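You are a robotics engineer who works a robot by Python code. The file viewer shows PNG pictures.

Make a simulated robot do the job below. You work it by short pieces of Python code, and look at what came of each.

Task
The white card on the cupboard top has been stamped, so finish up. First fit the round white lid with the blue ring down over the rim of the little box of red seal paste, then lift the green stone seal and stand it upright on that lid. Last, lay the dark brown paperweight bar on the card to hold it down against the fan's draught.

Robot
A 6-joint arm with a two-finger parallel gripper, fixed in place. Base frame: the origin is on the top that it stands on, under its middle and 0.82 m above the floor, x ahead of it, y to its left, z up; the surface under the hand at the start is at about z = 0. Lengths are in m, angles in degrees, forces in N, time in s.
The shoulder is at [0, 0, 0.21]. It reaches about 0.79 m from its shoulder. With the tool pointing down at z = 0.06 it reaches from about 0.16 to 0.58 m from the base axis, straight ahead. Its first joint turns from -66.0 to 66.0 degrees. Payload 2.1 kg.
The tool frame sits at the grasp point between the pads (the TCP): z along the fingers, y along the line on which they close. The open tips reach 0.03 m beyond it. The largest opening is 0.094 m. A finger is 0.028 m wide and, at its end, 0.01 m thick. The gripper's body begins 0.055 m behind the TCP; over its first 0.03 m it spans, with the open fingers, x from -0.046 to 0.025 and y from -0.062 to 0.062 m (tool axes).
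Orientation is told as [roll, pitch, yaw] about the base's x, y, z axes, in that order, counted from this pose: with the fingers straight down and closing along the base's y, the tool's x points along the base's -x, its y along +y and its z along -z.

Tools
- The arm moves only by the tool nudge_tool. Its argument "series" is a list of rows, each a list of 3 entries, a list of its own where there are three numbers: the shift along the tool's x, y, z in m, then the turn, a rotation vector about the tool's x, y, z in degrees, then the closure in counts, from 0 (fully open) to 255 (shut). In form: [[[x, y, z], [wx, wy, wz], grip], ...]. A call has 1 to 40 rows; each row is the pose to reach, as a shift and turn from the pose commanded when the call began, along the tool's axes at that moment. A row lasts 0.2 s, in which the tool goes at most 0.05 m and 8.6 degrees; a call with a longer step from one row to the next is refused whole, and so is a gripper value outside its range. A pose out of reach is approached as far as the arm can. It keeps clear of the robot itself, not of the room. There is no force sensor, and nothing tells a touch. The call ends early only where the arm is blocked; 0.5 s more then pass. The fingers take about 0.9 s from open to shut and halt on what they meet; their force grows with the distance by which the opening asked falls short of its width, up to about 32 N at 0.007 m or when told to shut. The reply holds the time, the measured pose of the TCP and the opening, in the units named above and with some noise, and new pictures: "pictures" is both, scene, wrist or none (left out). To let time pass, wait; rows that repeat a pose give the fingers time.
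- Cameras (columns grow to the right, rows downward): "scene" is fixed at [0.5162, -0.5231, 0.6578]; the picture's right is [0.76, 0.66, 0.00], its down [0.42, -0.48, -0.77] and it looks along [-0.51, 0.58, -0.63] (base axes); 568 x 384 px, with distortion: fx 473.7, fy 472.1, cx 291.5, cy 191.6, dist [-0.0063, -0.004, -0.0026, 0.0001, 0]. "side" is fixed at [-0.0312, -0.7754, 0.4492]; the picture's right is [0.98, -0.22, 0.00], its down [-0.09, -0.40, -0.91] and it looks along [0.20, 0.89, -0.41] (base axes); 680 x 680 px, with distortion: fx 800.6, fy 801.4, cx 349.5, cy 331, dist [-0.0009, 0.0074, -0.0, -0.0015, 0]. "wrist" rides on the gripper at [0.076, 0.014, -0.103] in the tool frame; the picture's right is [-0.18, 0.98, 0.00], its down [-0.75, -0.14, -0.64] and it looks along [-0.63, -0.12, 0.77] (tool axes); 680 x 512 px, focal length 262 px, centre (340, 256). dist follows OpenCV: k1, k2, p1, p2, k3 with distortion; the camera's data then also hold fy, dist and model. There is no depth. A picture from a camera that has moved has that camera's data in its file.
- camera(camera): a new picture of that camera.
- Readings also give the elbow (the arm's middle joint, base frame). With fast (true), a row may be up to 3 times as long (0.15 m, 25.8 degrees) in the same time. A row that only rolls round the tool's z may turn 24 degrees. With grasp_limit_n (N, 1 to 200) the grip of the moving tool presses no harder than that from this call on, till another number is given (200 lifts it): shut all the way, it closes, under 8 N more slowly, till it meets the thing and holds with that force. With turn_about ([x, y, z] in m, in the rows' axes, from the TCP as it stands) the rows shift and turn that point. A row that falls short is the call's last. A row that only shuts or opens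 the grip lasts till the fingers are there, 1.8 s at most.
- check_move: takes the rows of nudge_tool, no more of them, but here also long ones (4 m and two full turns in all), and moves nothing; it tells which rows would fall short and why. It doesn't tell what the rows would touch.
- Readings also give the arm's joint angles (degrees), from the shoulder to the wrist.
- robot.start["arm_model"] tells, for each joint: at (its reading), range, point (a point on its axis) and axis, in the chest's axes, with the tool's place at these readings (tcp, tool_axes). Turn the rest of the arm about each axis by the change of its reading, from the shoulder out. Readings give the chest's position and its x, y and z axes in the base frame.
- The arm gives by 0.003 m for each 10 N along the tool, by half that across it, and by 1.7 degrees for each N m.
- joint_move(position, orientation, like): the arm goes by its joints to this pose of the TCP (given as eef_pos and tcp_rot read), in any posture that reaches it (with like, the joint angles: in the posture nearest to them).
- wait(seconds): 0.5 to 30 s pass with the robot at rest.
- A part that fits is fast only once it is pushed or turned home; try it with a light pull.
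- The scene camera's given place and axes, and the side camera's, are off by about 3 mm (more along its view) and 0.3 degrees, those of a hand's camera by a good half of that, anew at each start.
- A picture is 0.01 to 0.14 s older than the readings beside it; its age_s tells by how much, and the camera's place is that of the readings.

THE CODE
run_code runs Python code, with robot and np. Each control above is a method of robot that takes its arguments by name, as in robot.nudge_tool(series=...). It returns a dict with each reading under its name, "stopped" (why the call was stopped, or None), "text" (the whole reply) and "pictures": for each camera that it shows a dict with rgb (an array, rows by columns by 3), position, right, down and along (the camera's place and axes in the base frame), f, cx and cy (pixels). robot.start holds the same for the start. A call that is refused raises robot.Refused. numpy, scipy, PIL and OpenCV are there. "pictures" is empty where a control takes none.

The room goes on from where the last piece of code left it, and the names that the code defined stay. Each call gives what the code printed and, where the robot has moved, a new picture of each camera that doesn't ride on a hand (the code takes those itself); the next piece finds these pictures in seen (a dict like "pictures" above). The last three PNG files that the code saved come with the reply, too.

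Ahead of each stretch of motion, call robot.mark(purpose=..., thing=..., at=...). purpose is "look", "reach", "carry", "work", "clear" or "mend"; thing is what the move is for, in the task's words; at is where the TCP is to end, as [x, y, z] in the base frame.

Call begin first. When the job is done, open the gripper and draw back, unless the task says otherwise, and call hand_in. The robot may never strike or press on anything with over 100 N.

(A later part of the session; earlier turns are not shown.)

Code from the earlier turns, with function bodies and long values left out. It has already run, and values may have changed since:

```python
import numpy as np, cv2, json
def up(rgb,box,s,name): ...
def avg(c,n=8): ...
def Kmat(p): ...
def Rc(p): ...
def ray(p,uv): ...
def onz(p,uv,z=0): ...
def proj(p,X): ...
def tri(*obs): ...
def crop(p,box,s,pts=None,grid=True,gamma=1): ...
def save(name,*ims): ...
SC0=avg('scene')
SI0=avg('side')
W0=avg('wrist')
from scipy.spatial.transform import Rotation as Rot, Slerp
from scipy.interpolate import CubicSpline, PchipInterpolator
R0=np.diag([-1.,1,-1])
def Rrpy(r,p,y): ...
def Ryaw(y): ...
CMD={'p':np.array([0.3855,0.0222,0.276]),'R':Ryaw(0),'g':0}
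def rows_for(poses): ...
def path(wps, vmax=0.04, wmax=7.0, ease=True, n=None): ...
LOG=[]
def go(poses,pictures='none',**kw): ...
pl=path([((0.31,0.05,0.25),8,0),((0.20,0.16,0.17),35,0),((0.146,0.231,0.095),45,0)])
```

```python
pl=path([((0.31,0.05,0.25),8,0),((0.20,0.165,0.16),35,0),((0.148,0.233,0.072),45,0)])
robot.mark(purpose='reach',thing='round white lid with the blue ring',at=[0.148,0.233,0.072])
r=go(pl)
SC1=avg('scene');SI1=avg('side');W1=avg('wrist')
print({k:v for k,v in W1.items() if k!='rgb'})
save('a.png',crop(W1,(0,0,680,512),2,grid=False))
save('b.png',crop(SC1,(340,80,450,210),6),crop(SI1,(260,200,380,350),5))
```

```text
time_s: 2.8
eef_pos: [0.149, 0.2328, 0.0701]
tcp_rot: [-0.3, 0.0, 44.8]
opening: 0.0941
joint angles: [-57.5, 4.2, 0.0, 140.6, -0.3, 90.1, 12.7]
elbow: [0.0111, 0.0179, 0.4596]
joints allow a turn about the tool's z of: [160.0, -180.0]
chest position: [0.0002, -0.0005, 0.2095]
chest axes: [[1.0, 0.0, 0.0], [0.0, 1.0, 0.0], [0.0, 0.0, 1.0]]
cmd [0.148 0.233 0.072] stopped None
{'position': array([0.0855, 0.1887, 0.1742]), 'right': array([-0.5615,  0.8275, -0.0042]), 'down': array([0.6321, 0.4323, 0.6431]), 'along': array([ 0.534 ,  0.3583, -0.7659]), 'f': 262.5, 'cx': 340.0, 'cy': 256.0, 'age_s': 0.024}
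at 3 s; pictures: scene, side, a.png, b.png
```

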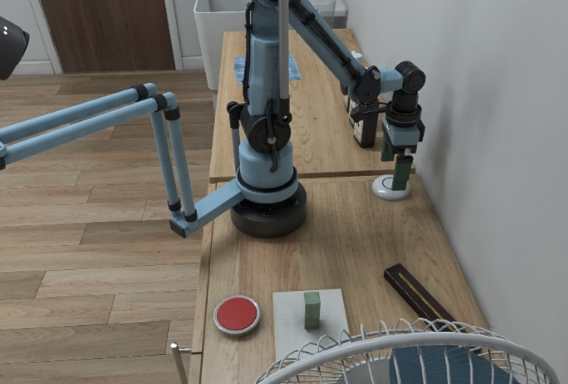

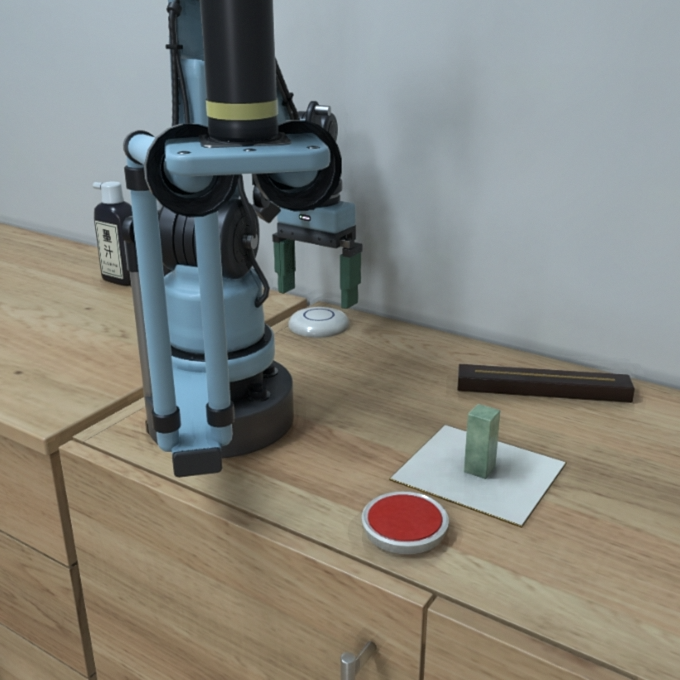

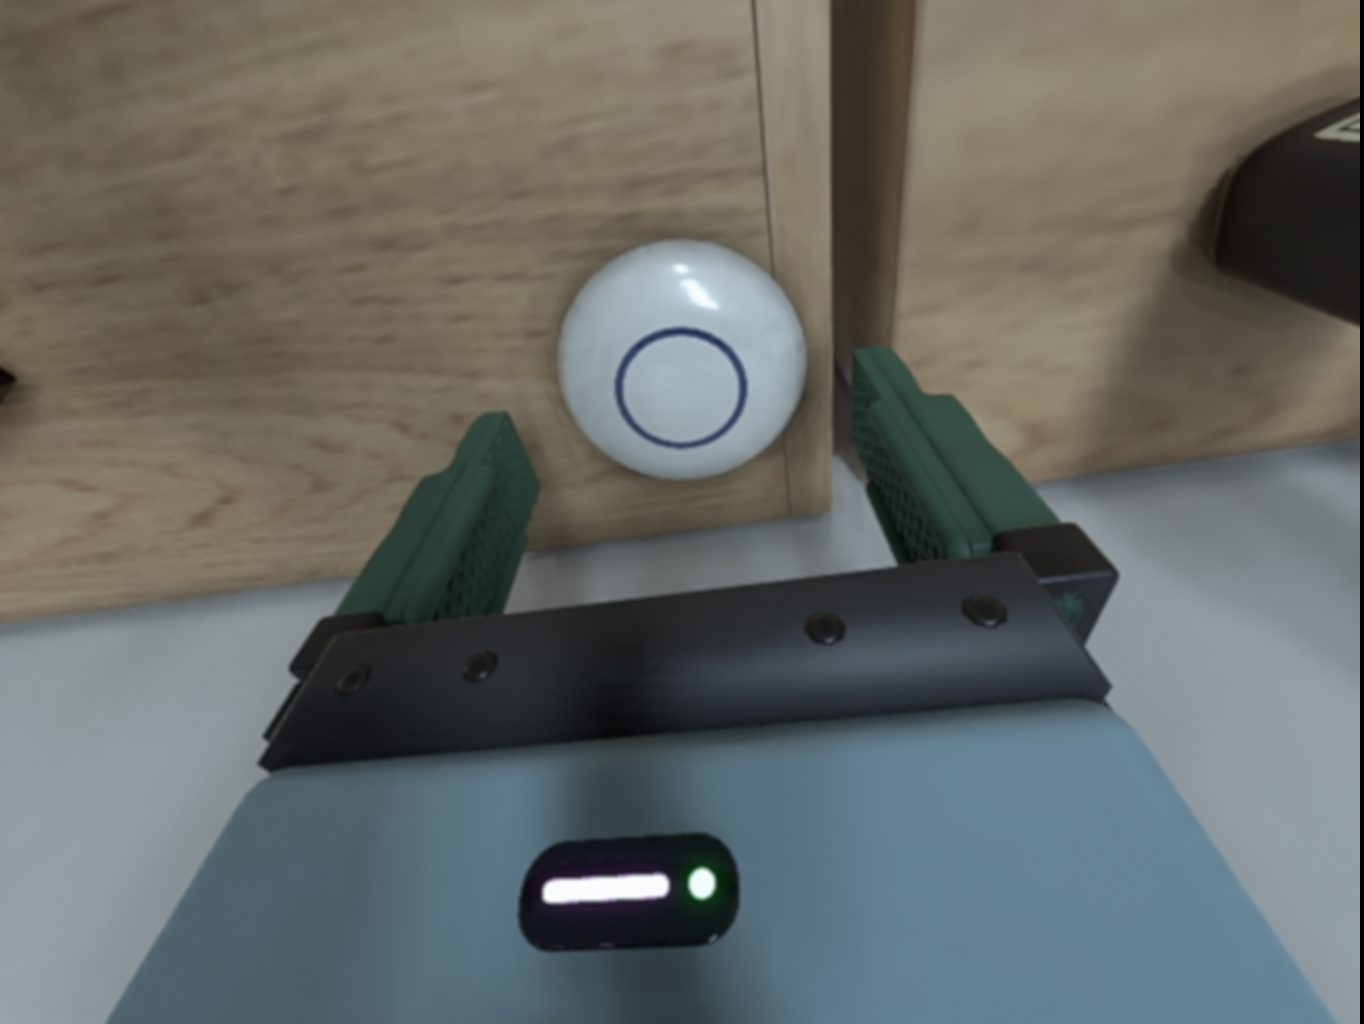

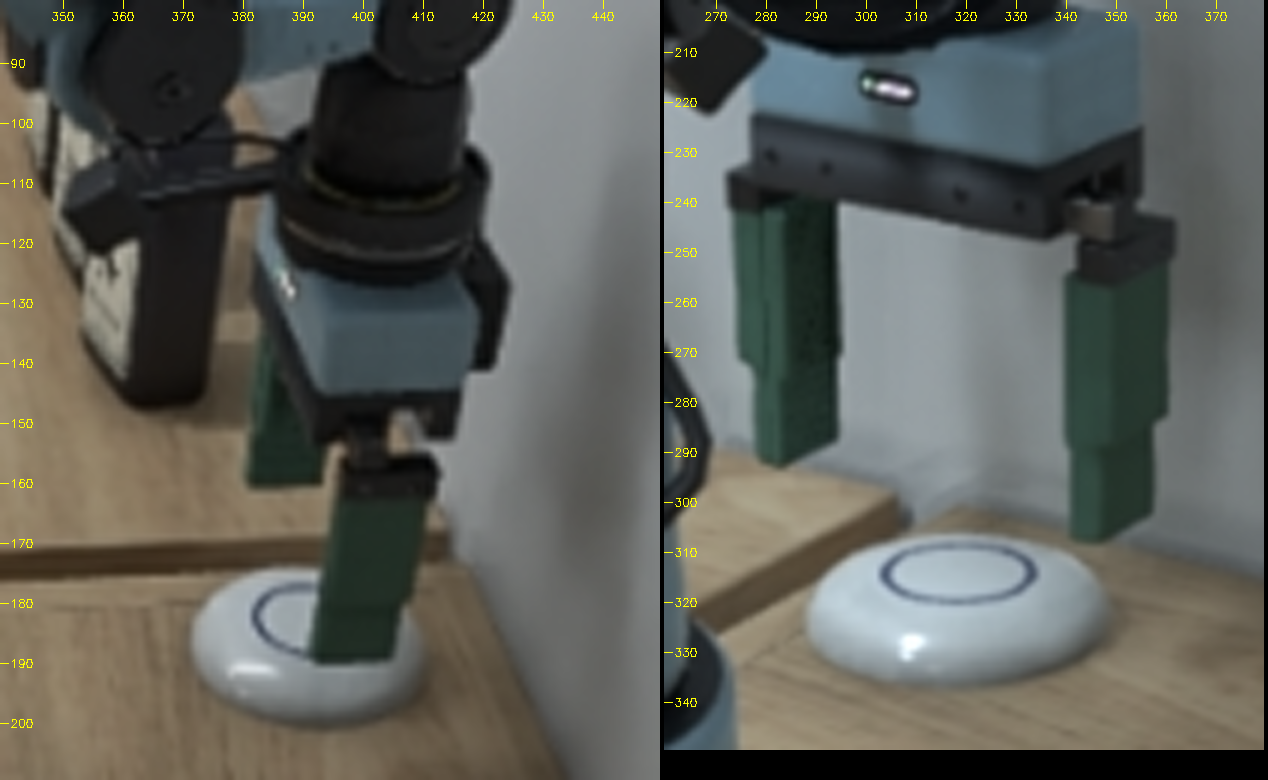

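```python
from scipy.ndimage import map_coordinates, gaussian_filter1d
from scipy.optimize import least_squares
def samp(img,uv): return map_coordinates(img,[uv[:,1],uv[:,0]],order=3,mode='nearest')
def circ(c,r,n=90,a0=0,a1=360):
    a=np.radians(np.linspace(a0,a1,n,endpoint=False)); return np.c_[c[0]+r*np.cos(a),c[1]+r*np.sin(a),np.full(n,c[2])]
def trace(p,img,c,r,dr,mode,n=72,a0=0,a1=360):
    # radial search about a horizontal circle; mode 'min' (dark line), 'fall','rise'
    out=[]
    rr=np.linspace(r-dr,r+dr,81)
    for a in np.radians(np.linspace(a0,a1,n,endpoint=False)):
        X=np.c_[c[0]+rr*np.cos(a),c[1]+rr*np.sin(a),np.full(len(rr),c[2])]
        uv=proj(p,X);s=gaussian_filter1d(samp(img,uv),2)
        if mode=='min': i=np.argmin(s)
        elif mode=='fall': i=np.argmin(np.gradient(s))
        else: i=np.argmax(np.gradient(s))
        if 1<i<79: out.append(uv[i])
    return np.array(out)
def fitc(p,uv,z):
    X=np.array([onz(p,q,z) for q in uv])[:,:2]
    f=lambda t:np.linalg.norm(X-t[:2],axis=1)-t[2]
    c0=X.mean(0)
    s=least_squares(f,[*c0,np.linalg.norm(X-c0,axis=1).mean()],loss='soft_l1',f_scale=0.0003)
    return s.x,np.std(f(s.x))
ch=lambda p,w:p['rgb'].astype(float)@np.array(w,float)
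RING={}
for n,p,c in [('W1',W1,onz(W1,(340.5,193),0.017)),('SI',SI0,onz(SI0,(318.3,314.2),0.017)),('SC',SC0,onz(SC0,(391.5,183),0.017))]:
    uv=trace(p,ch(p,(.5,.5,0)),c,0.0195,0.005,'min');RING[n]=uv
    for z in (0.014,0.017,0.02): print(n,z,fitc(p,uv,z))
c=onz(W1,(341,178),0.005)
uvo=trace(W1,ch(W1,(-1,0,1)),c,0.042,0.006,'fall')
for z in (0.0,0.004,0.008): print('outline',z,fitc(W1,uvo,z))
def tool_from_cam(p):
    Rw=Rc(p); return Rw
p0=np.array([0.149,0.2328,0.0701]);Rt=Rrpy(-0.3,0,44.8)
print('cam in tool',Rt.T@(W1['position']-p0),Ryaw(0).T@(W0['position']-np.array([0.3852,0.0233,0.276])))
print(Rc(W1)@Rt);print(Rc(W0)@Rrpy(0,-0.1,0))
tips=[p0+Rt@np.array([x,y,0.03]) for x in (-0.014,0.014) for y in (-0.057,-0.047,0.047,0.057)]
save('a.png',crop(W1,(200,100,500,310),5,pts=np.vstack([RING['W1'],uvo,proj(W1,tips)])))
save('b.png',crop(SC1,(370,140,420,205),10,pts=proj(SC1,tips)),crop(SI1,(270,270,365,345),9,pts=proj(SI1,tips)))
```

```text
W1 0.014 (array([0.1538, 0.2342, 0.0208]), np.float64(5.9769989362973684e-05))
W1 0.017 (array([0.1525, 0.2334, 0.0204]), np.float64(5.865067123547482e-05))
W1 0.02 (array([0.1512, 0.2325, 0.02  ]), np.float64(5.753135591213332e-05))
SI 0.014 (array([0.1495, 0.2464, 0.0206]), np.float64(0.00032853507957170456))
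SI 0.017 (array([0.1482, 0.2394, 0.0204]), np.float64(0.0003262636732295047))
SI 0.02 (array([0.147 , 0.2323, 0.0203]), np.float64(0.00032399231937472436))
SC 0.014 (array([0.1485, 0.2359, 0.0204]), np.float64(0.00026614813535234436))
SC 0.017 (array([0.1502, 0.2323, 0.0203]), np.float64(0.0002649027961533315))
SC 0.02 (array([0.152 , 0.2288, 0.0203]), np.float64(0.0002636575031845922))
outline 0.0 (array([0.1535, 0.2343, 0.0434]), np.float64(0.0038042374763911624))
outline 0.004 (array([0.1519, 0.2332, 0.0424]), np.float64(0.0037165047995560193))
outline 0.008 (array([0.1504, 0.2322, 0.0414]), np.float64(0.003628762856713544))
cam in tool [ 0.0761  0.0129 -0.1042] [ 0.075   0.0125 -0.1038]
[[-0.1847  0.9828 -0.0009]
 [-0.7532 -0.1421 -0.6423]
 [-0.6314 -0.118   0.7664]]
[[-0.1856  0.9826  0.0014]
 [-0.7535 -0.1414 -0.642 ]
 [-0.6307 -0.1202  0.7667]]
at 3 s; pictures: a.png, b.png
```

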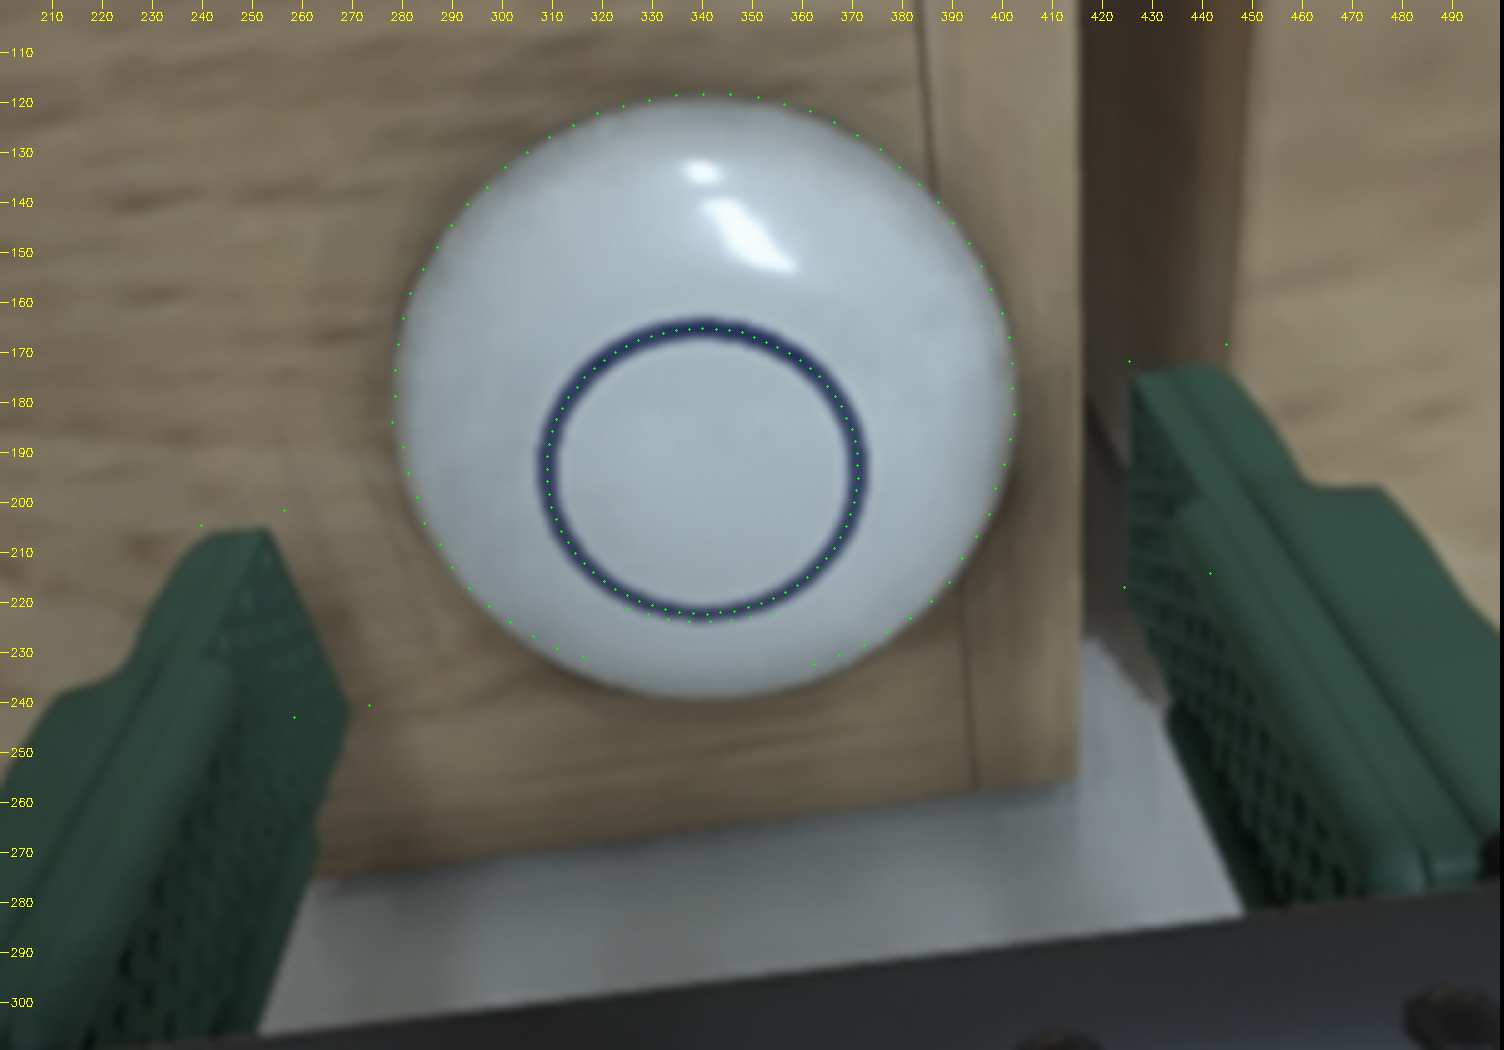

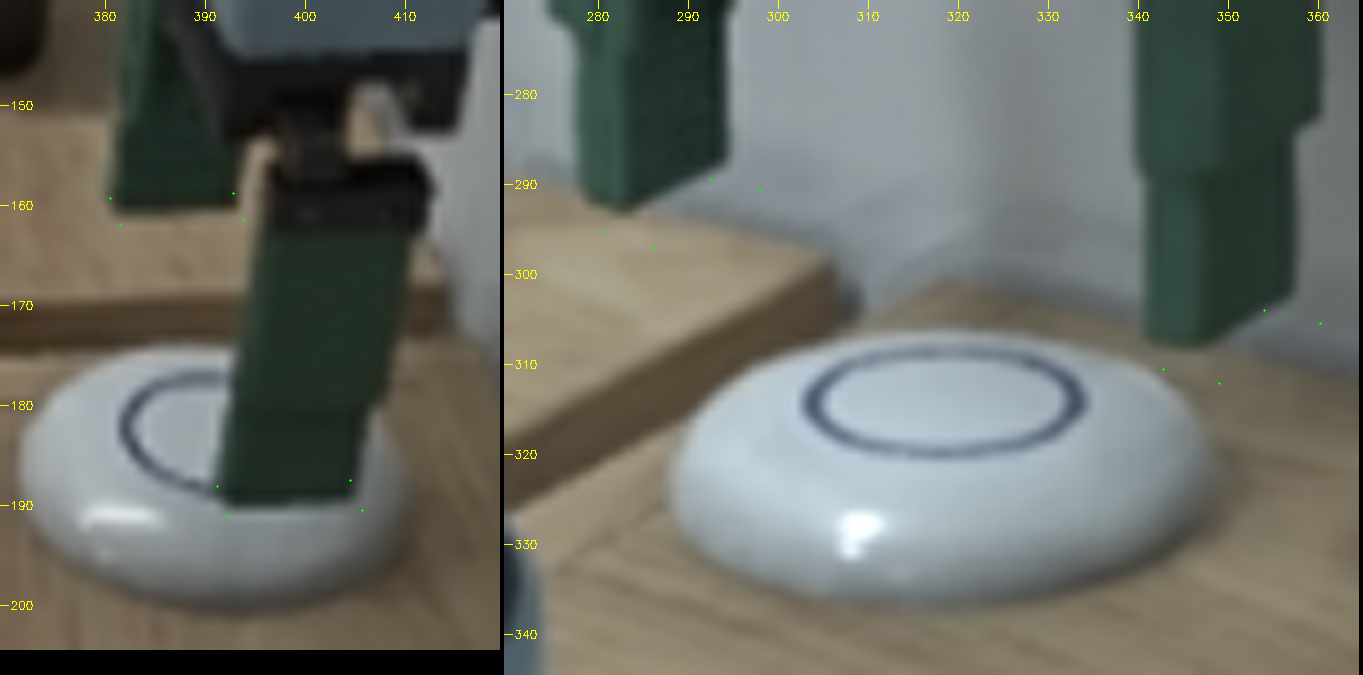

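```python
CAMOFF=np.array([0.076,0.0138,-0.103])
RCT=(Rc(W1)@Rt+Rc(W0)@Rrpy(0,-0.1,0))/2; u,s,vt=np.linalg.svd(RCT);RCT=u@vt
def hand(p):
    R=Rc(p).T@RCT
    return p['position']-R@CAMOFF,R
def rpy(R): return Rot.from_matrix(R@R0.T).as_euler('xyz',degrees=True)
print(hand(W0)[0],rpy(hand(W0)[1]),hand(W1)[0],rpy(hand(W1)[1]))
robot.mark(purpose='reach',thing='round white lid with the blue ring',at=[0.150,0.2335,0.0315])
r=go([((0.1495,0.2334,0.060),Ryaw(45),0),((0.150,0.2335,0.045),Ryaw(45),0),((0.150,0.2335,0.035),Ryaw(45),0),((0.150,0.2335,0.0315),Ryaw(45),0)])
SC2=avg('scene');SI2=avg('side');W2=avg('wrist')
print(hand(W2)[0],rpy(hand(W2)[1]))
c=np.array([0.152,0.2332,0.017])
uv=trace(W2,ch(W2,(.5,.5,0)),c,0.0203,0.005,'min');RING['W2']=uv
for z in (0.014,0.017,0.02): print(z,fitc(W2,uv,z))
save('a.png',crop(W2,(200,110,500,320),5,pts=uv))
save('b.png',crop(SC2,(365,150,425,215),10),crop(SI2,(270,280,365,345),9))
```

```text
[0.3863 0.0219 0.2769] [-0.0604 -0.0769 -0.027 ] [0.1495 0.2322 0.0713] [-0.2395 -0.023  44.8271]
time_s: 3.9
eef_pos: [0.1508, 0.2327, 0.0453]
tcp_rot: [-0.2, 0.0, 44.8]
opening: 0.0941
joint angles: [-57.1, 11.2, 0.0, 148.9, -0.2, 90.0, 12.3]
elbow: [0.0248, 0.0434, 0.4569]
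joints allow a turn about the tool's z of: [160.0, -180.0]
chest position: [0.0002, -0.0005, 0.2095]
chest axes: [[1.0, 0.0, 0.0], [0.0, 1.0, 0.0], [0.0, 0.0, 1.0]]
stopped in row 4: the arm was blocked; the commanded pose is now the measured one
cmd [0.15   0.2335 0.0315] stopped stopped in row 4: the arm was blocked; the commanded pose is now the measured one
[0.1517 0.2332 0.0455] [-0.1997 -0.0051 44.9047]
0.014 (array([0.1567, 0.2353, 0.0214]), np.float64(0.002647794099733382))
0.017 (array([0.1552, 0.2343, 0.021 ]), np.float64(0.002587987243133392))
0.02 (array([0.1536, 0.2333, 0.0205]), np.float64(0.0025281831521351485))
at 4 s; pictures: scene, side, a.png, b.png
```

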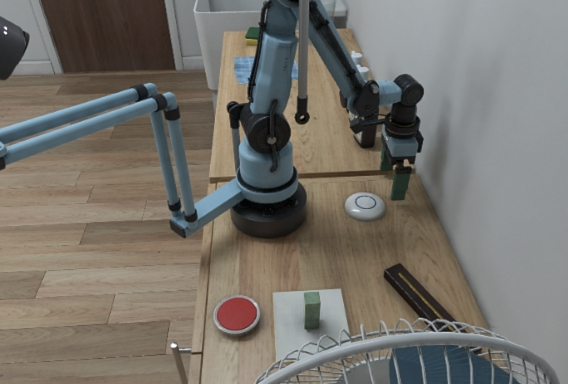

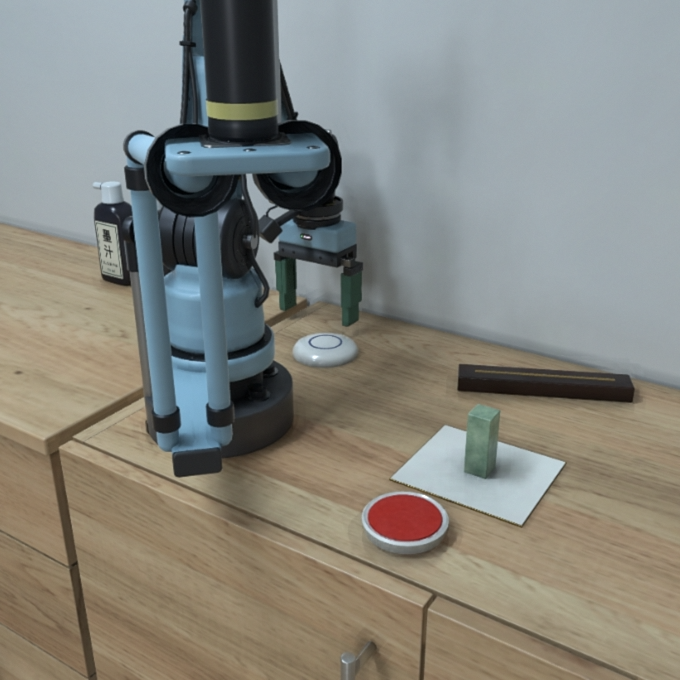

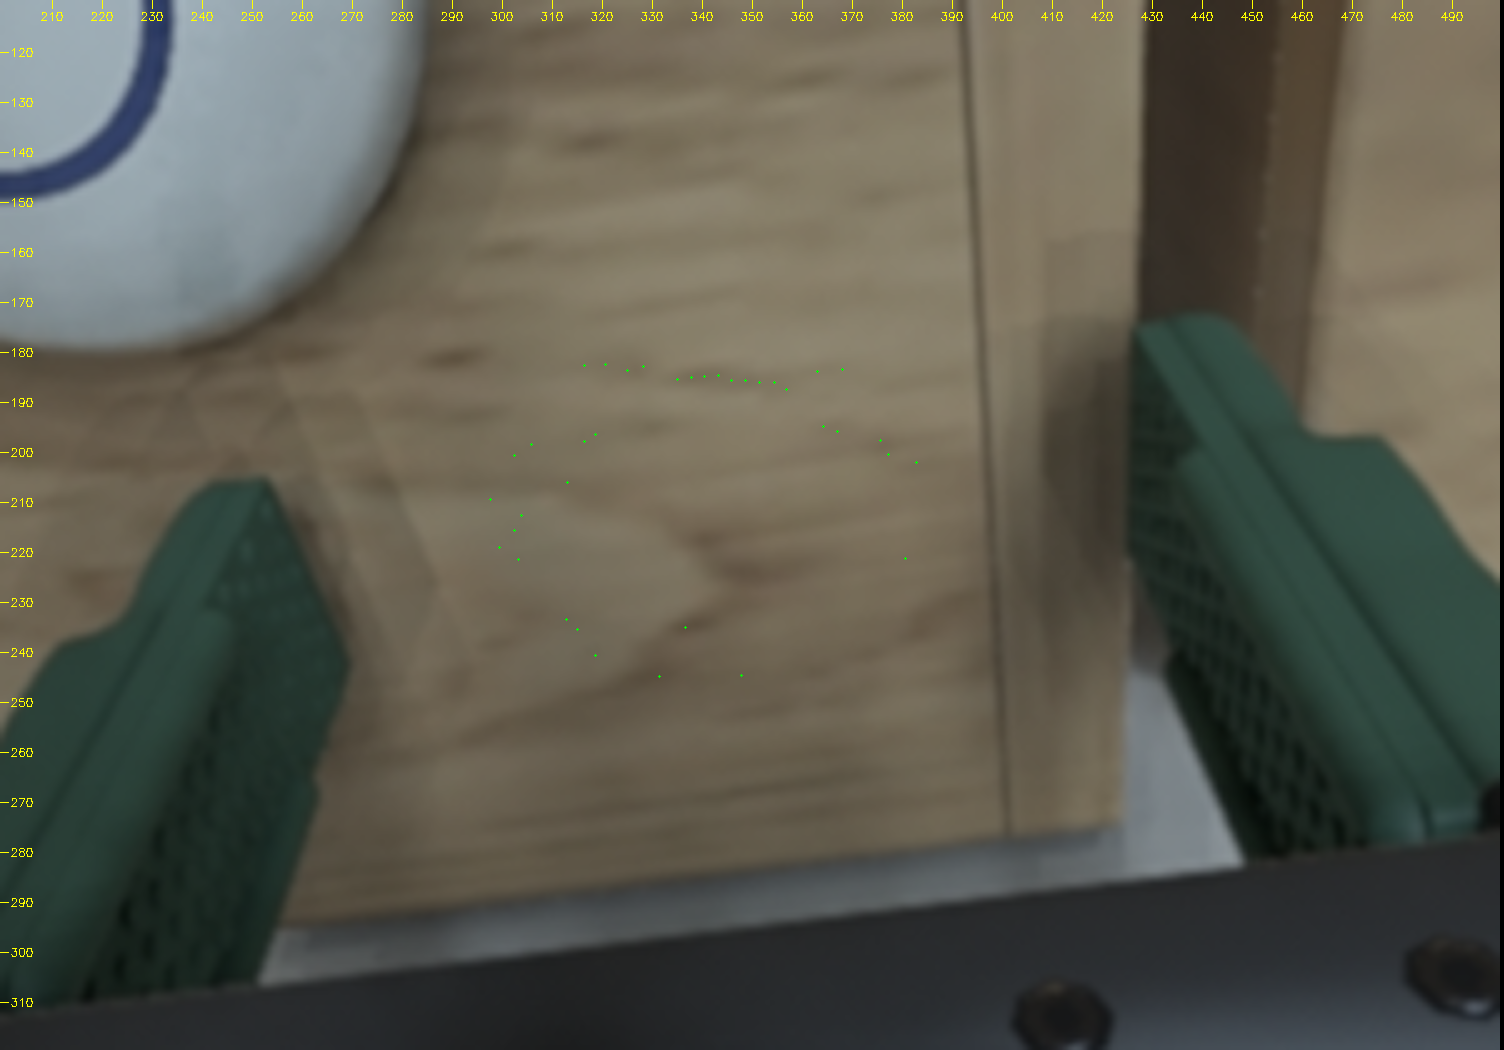

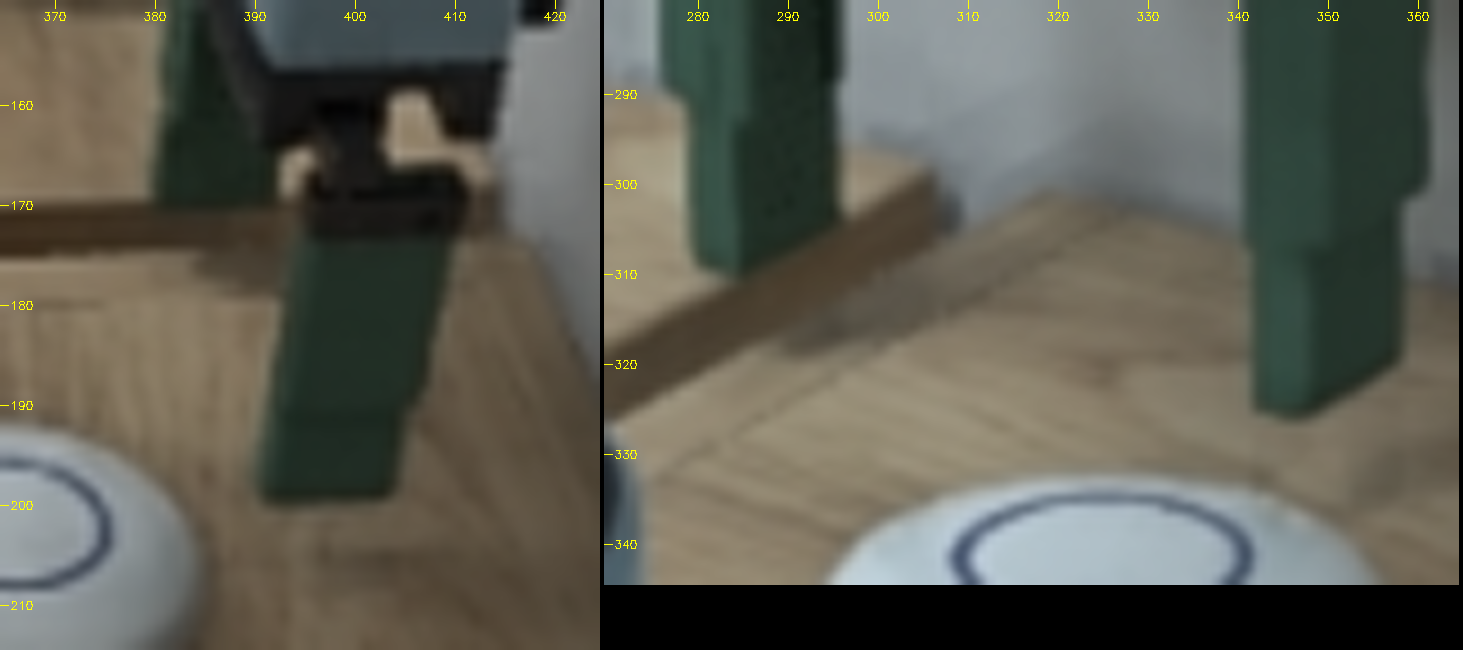

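```python
W2b=avg('wrist');print(hand(W2b)[0],rpy(hand(W2b)[1]))
X,_=tri((SC2,(365.5,202)),(SI2,(325,341.5)));print(X,_)
for n,p in [('W2',W2b),('SI',SI2),('SC',SC2)]:
    c=X if n=='W2' else onz(p,(365.5,202) if n=='SC' else (325,341.5),0.017)
    uv=trace(p,ch(p,(.5,.5,0)),c,0.0203,0.007,'min');RING[n+'b']=uv
    for z in (0.014,0.017,0.02): print(n,z,fitc(p,uv,z))
save('a.png',crop(W2b,(0,0,680,512),2,grid=False,pts=RING['W2b']))
save('b.png',crop(SC2,(335,180,395,230),10),crop(SI2,(285,322,367,375),10))
d=np.abs(SC2['rgb'].astype(int)-SC0['rgb']).max(2)
save('c.png',crop(SC2,(200,0,480,260),4,grid=False))
```

```text
[0.1517 0.2332 0.0455] [-0.1997 -0.0051 44.9047]
[0.1407 0.1454 0.0161] [0.002095760910802994, 0.0020957609108029876]
W2 0.014 (array([0.1454, 0.1436, 0.0206]), np.float64(0.00010305050650802215))
W2 0.017 (array([0.1441, 0.1446, 0.0202]), np.float64(0.00010074954668238704))
W2 0.02 (array([0.1428, 0.1457, 0.0197]), np.float64(9.844864489817877e-05))
SI 0.014 (array([0.1412, 0.1546, 0.0207]), np.float64(0.00020718915043676963))
SI 0.017 (array([0.14  , 0.1481, 0.0205]), np.float64(0.00020575555344529232))
SI 0.02 (array([0.1388, 0.1417, 0.0204]), np.float64(0.00020432202170872637))
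SC 0.014 (array([0.1404, 0.1453, 0.0204]), np.float64(0.0003465103113425888))
SC 0.017 (array([0.1422, 0.1422, 0.0203]), np.float64(0.00034486417627850835))
SC 0.02 (array([0.1439, 0.139 , 0.0202]), np.float64(0.0003432181202868813))
at 4 s; pictures: a.png, b.png, c.png
```

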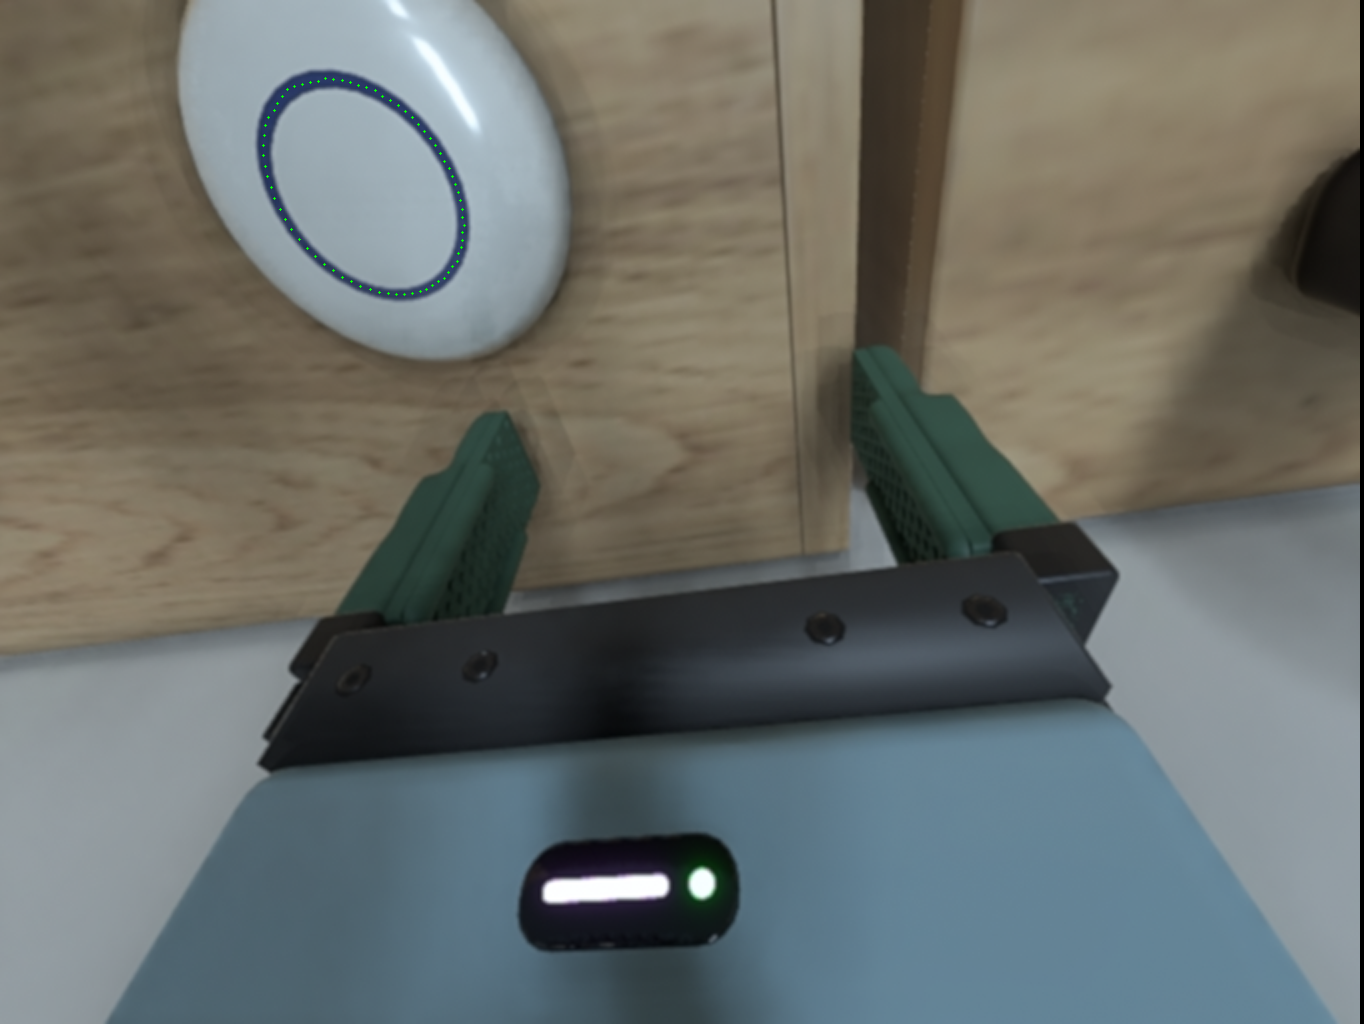

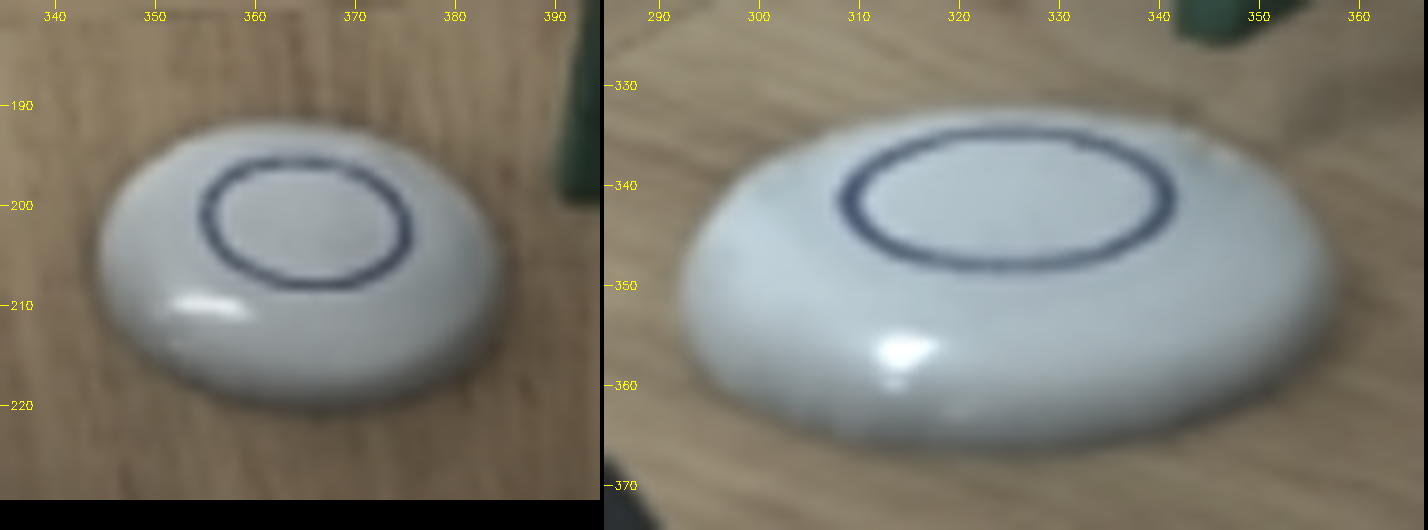

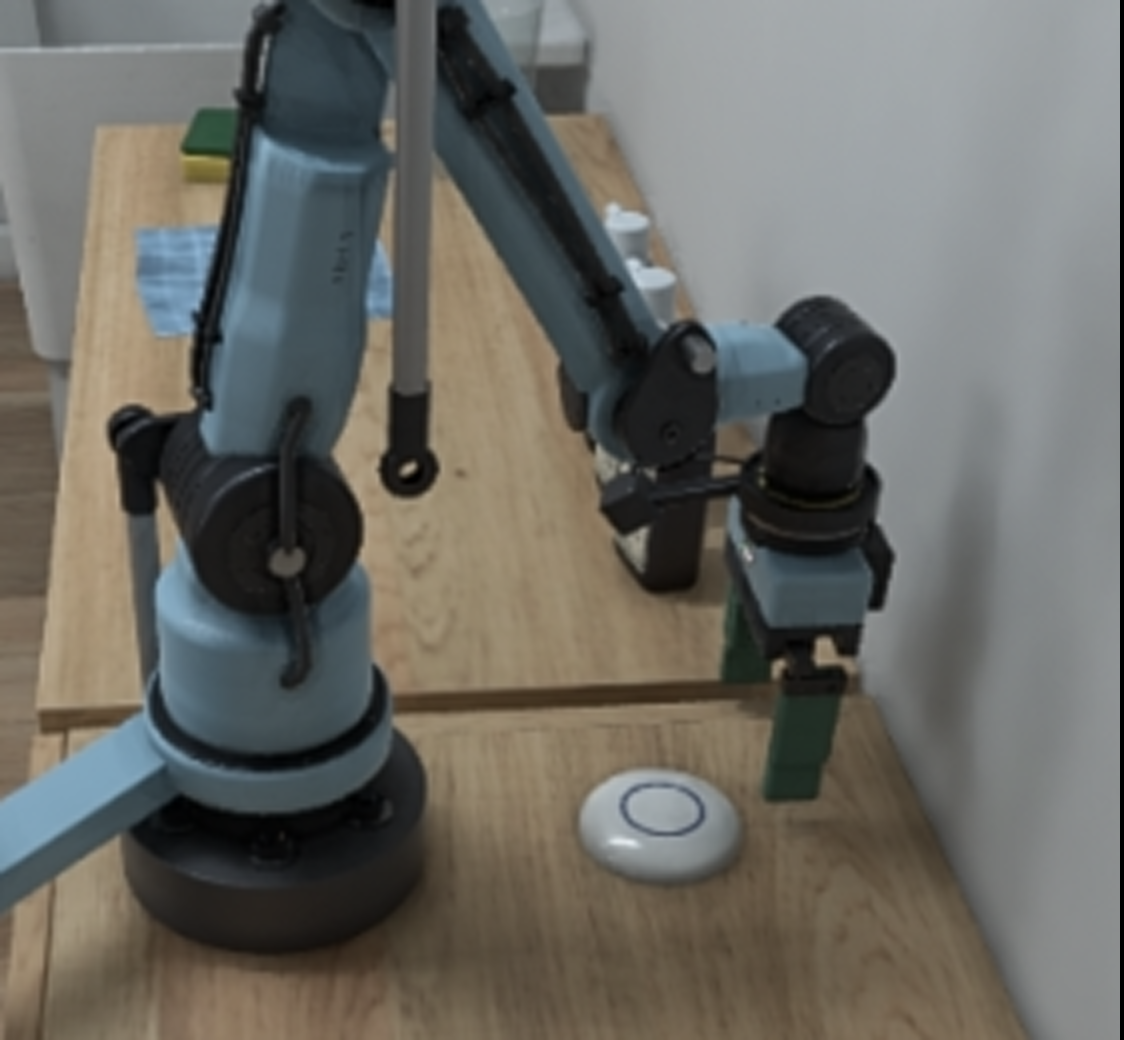

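```python
ph,Rh=hand(W2b)
CMD.update(p=ph.copy(),R=Rh.copy(),g=0)
pl=path([((0.151,0.222,0.066),45,0),((0.146,0.170,0.074),45,0),((0.1433,0.1445,0.060),45,0)],vmax=0.03)
for p,R,g in pl: print(p)
print(robot.check_move(series=rows_for(pl+[((0.1433,0.1445,0.031),Ryaw(45),0)]))['text'])
print(robot.check_move(series=rows_for(pl+[((0.135,0.135,0.028),Ryaw(45),0)]))['text'])
print(robot.check_move(series=rows_for([((0.2,0.0,0.12),Ryaw(0),0),((0.14,-0.2264,0.07),Ryaw(-45),0),((0.14,-0.2264,0.03),Ryaw(-45),0)]))['text'])
# lid outline
c=np.array([0.1441,0.1446,0.004])
uvo=trace(W2b,ch(W2b,(-1,0,1)),c,0.042,0.005,'fall',a0=-60,a1=170)
for z in (0.002,0.005,0.008): print('outline',z,fitc(W2b,uvo,z))
save('a.png',crop(W2b,(70,0,310,200),5,pts=uvo))
```

```text
[0.1516 0.23   0.0548]
[0.1506 0.2166 0.068 ]
[0.1482 0.1915 0.0727]
[0.1456 0.166  0.0735]
[0.144  0.1511 0.0654]
[0.1433 0.1445 0.06  ]
every row is in reach
every row is in reach
every row is in reach
outline 0.002 (array([0.145 , 0.1422, 0.0442]), np.float64(0.00040991084237340886))
outline 0.005 (array([0.1439, 0.1431, 0.0433]), np.float64(0.0004015143421820314))
outline 0.008 (array([0.1427, 0.1441, 0.0423]), np.float64(0.0003931177736105525))
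at 4 s; pictures: scene, side, a.png
```

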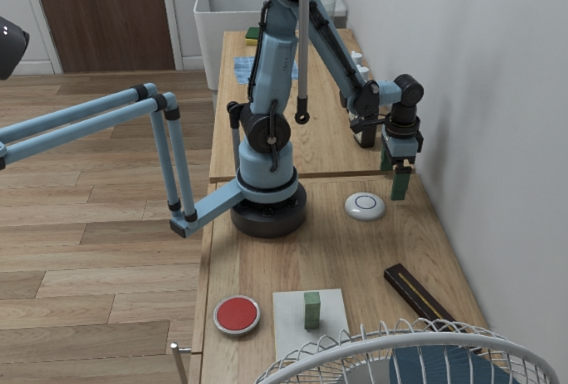

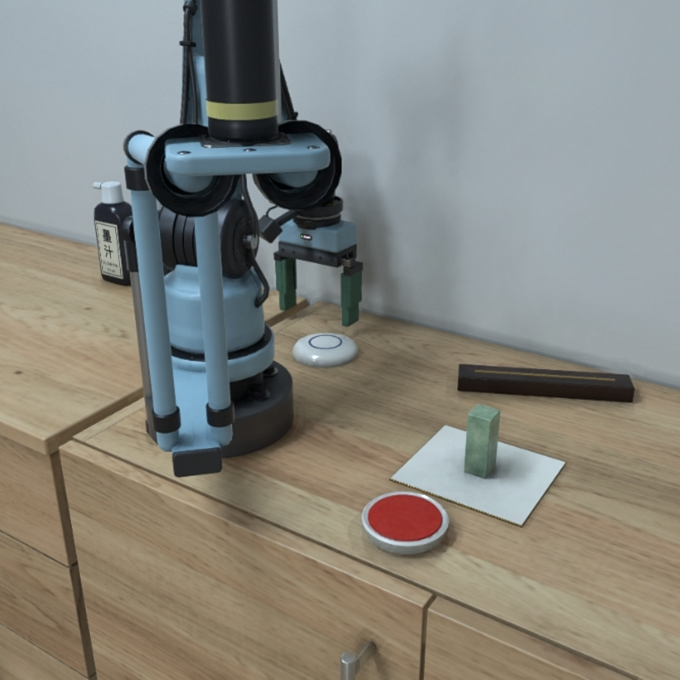

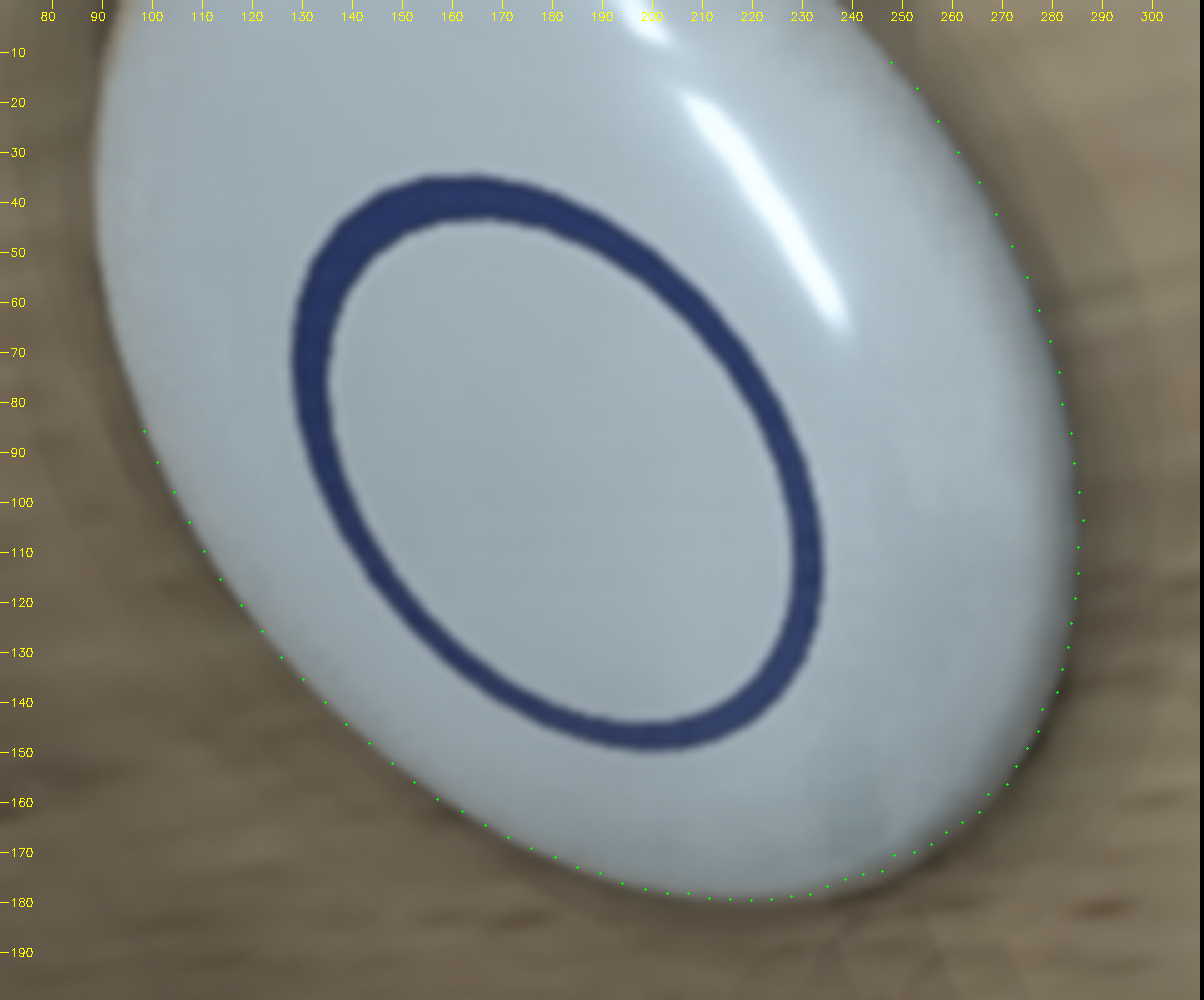

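```python
robot.mark(purpose='mend',thing='round white lid with the blue ring',at=[0.1435,0.1445,0.058])
pl=path([((0.151,0.222,0.066),45,0),((0.146,0.170,0.072),45,0),((0.1435,0.1445,0.058),45,0)],vmax=0.03)
r=go(pl)
SC3=avg('scene');SI3=avg('side');W3=avg('wrist')
ph,Rh=hand(W3);print(ph,rpy(Rh))
c=np.array([0.1435,0.1445,0.017])
uv=trace(W3,ch(W3,(.5,.5,0)),c,0.0203,0.005,'min');RING['W3']=uv
for z in (0.014,0.017,0.02): print(z,fitc(W3,uv,z))
save('a.png',crop(W3,(200,110,500,320),5,pts=uv))
save('b.png',crop(SC3,(335,150,405,230),9),crop(SI3,(270,290,375,375),8))
```

```text
time_s: 5.6
eef_pos: [0.1423, 0.1439, 0.0596]
tcp_rot: [-0.1, -0.1, 44.9]
opening: 0.0941
joint angles: [-45.2, -11.3, 0.0, 142.9, -0.1, 89.9, 0.4]
elbow: [-0.0359, -0.0378, 0.4539]
joints allow a turn about the tool's z of: [170.0, -170.0]
chest position: [0.0002, -0.0005, 0.2095]
chest axes: [[1.0, 0.0, 0.0], [0.0, 1.0, 0.0], [0.0, 0.0, 1.0]]
cmd [0.1435 0.1445 0.058 ] stopped None
[0.1442 0.1439 0.0591] [-0.1264 -0.0087 45.0017]
0.014 (array([0.1462, 0.1447, 0.0205]), np.float64(5.9532884421139615e-05))
0.017 (array([0.1449, 0.1438, 0.0201]), np.float64(5.832689325134139e-05))
0.02 (array([0.1436, 0.1429, 0.0197]), np.float64(5.7120907101861685e-05))
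at 6 s; pictures: scene, side, a.png, b.png
```

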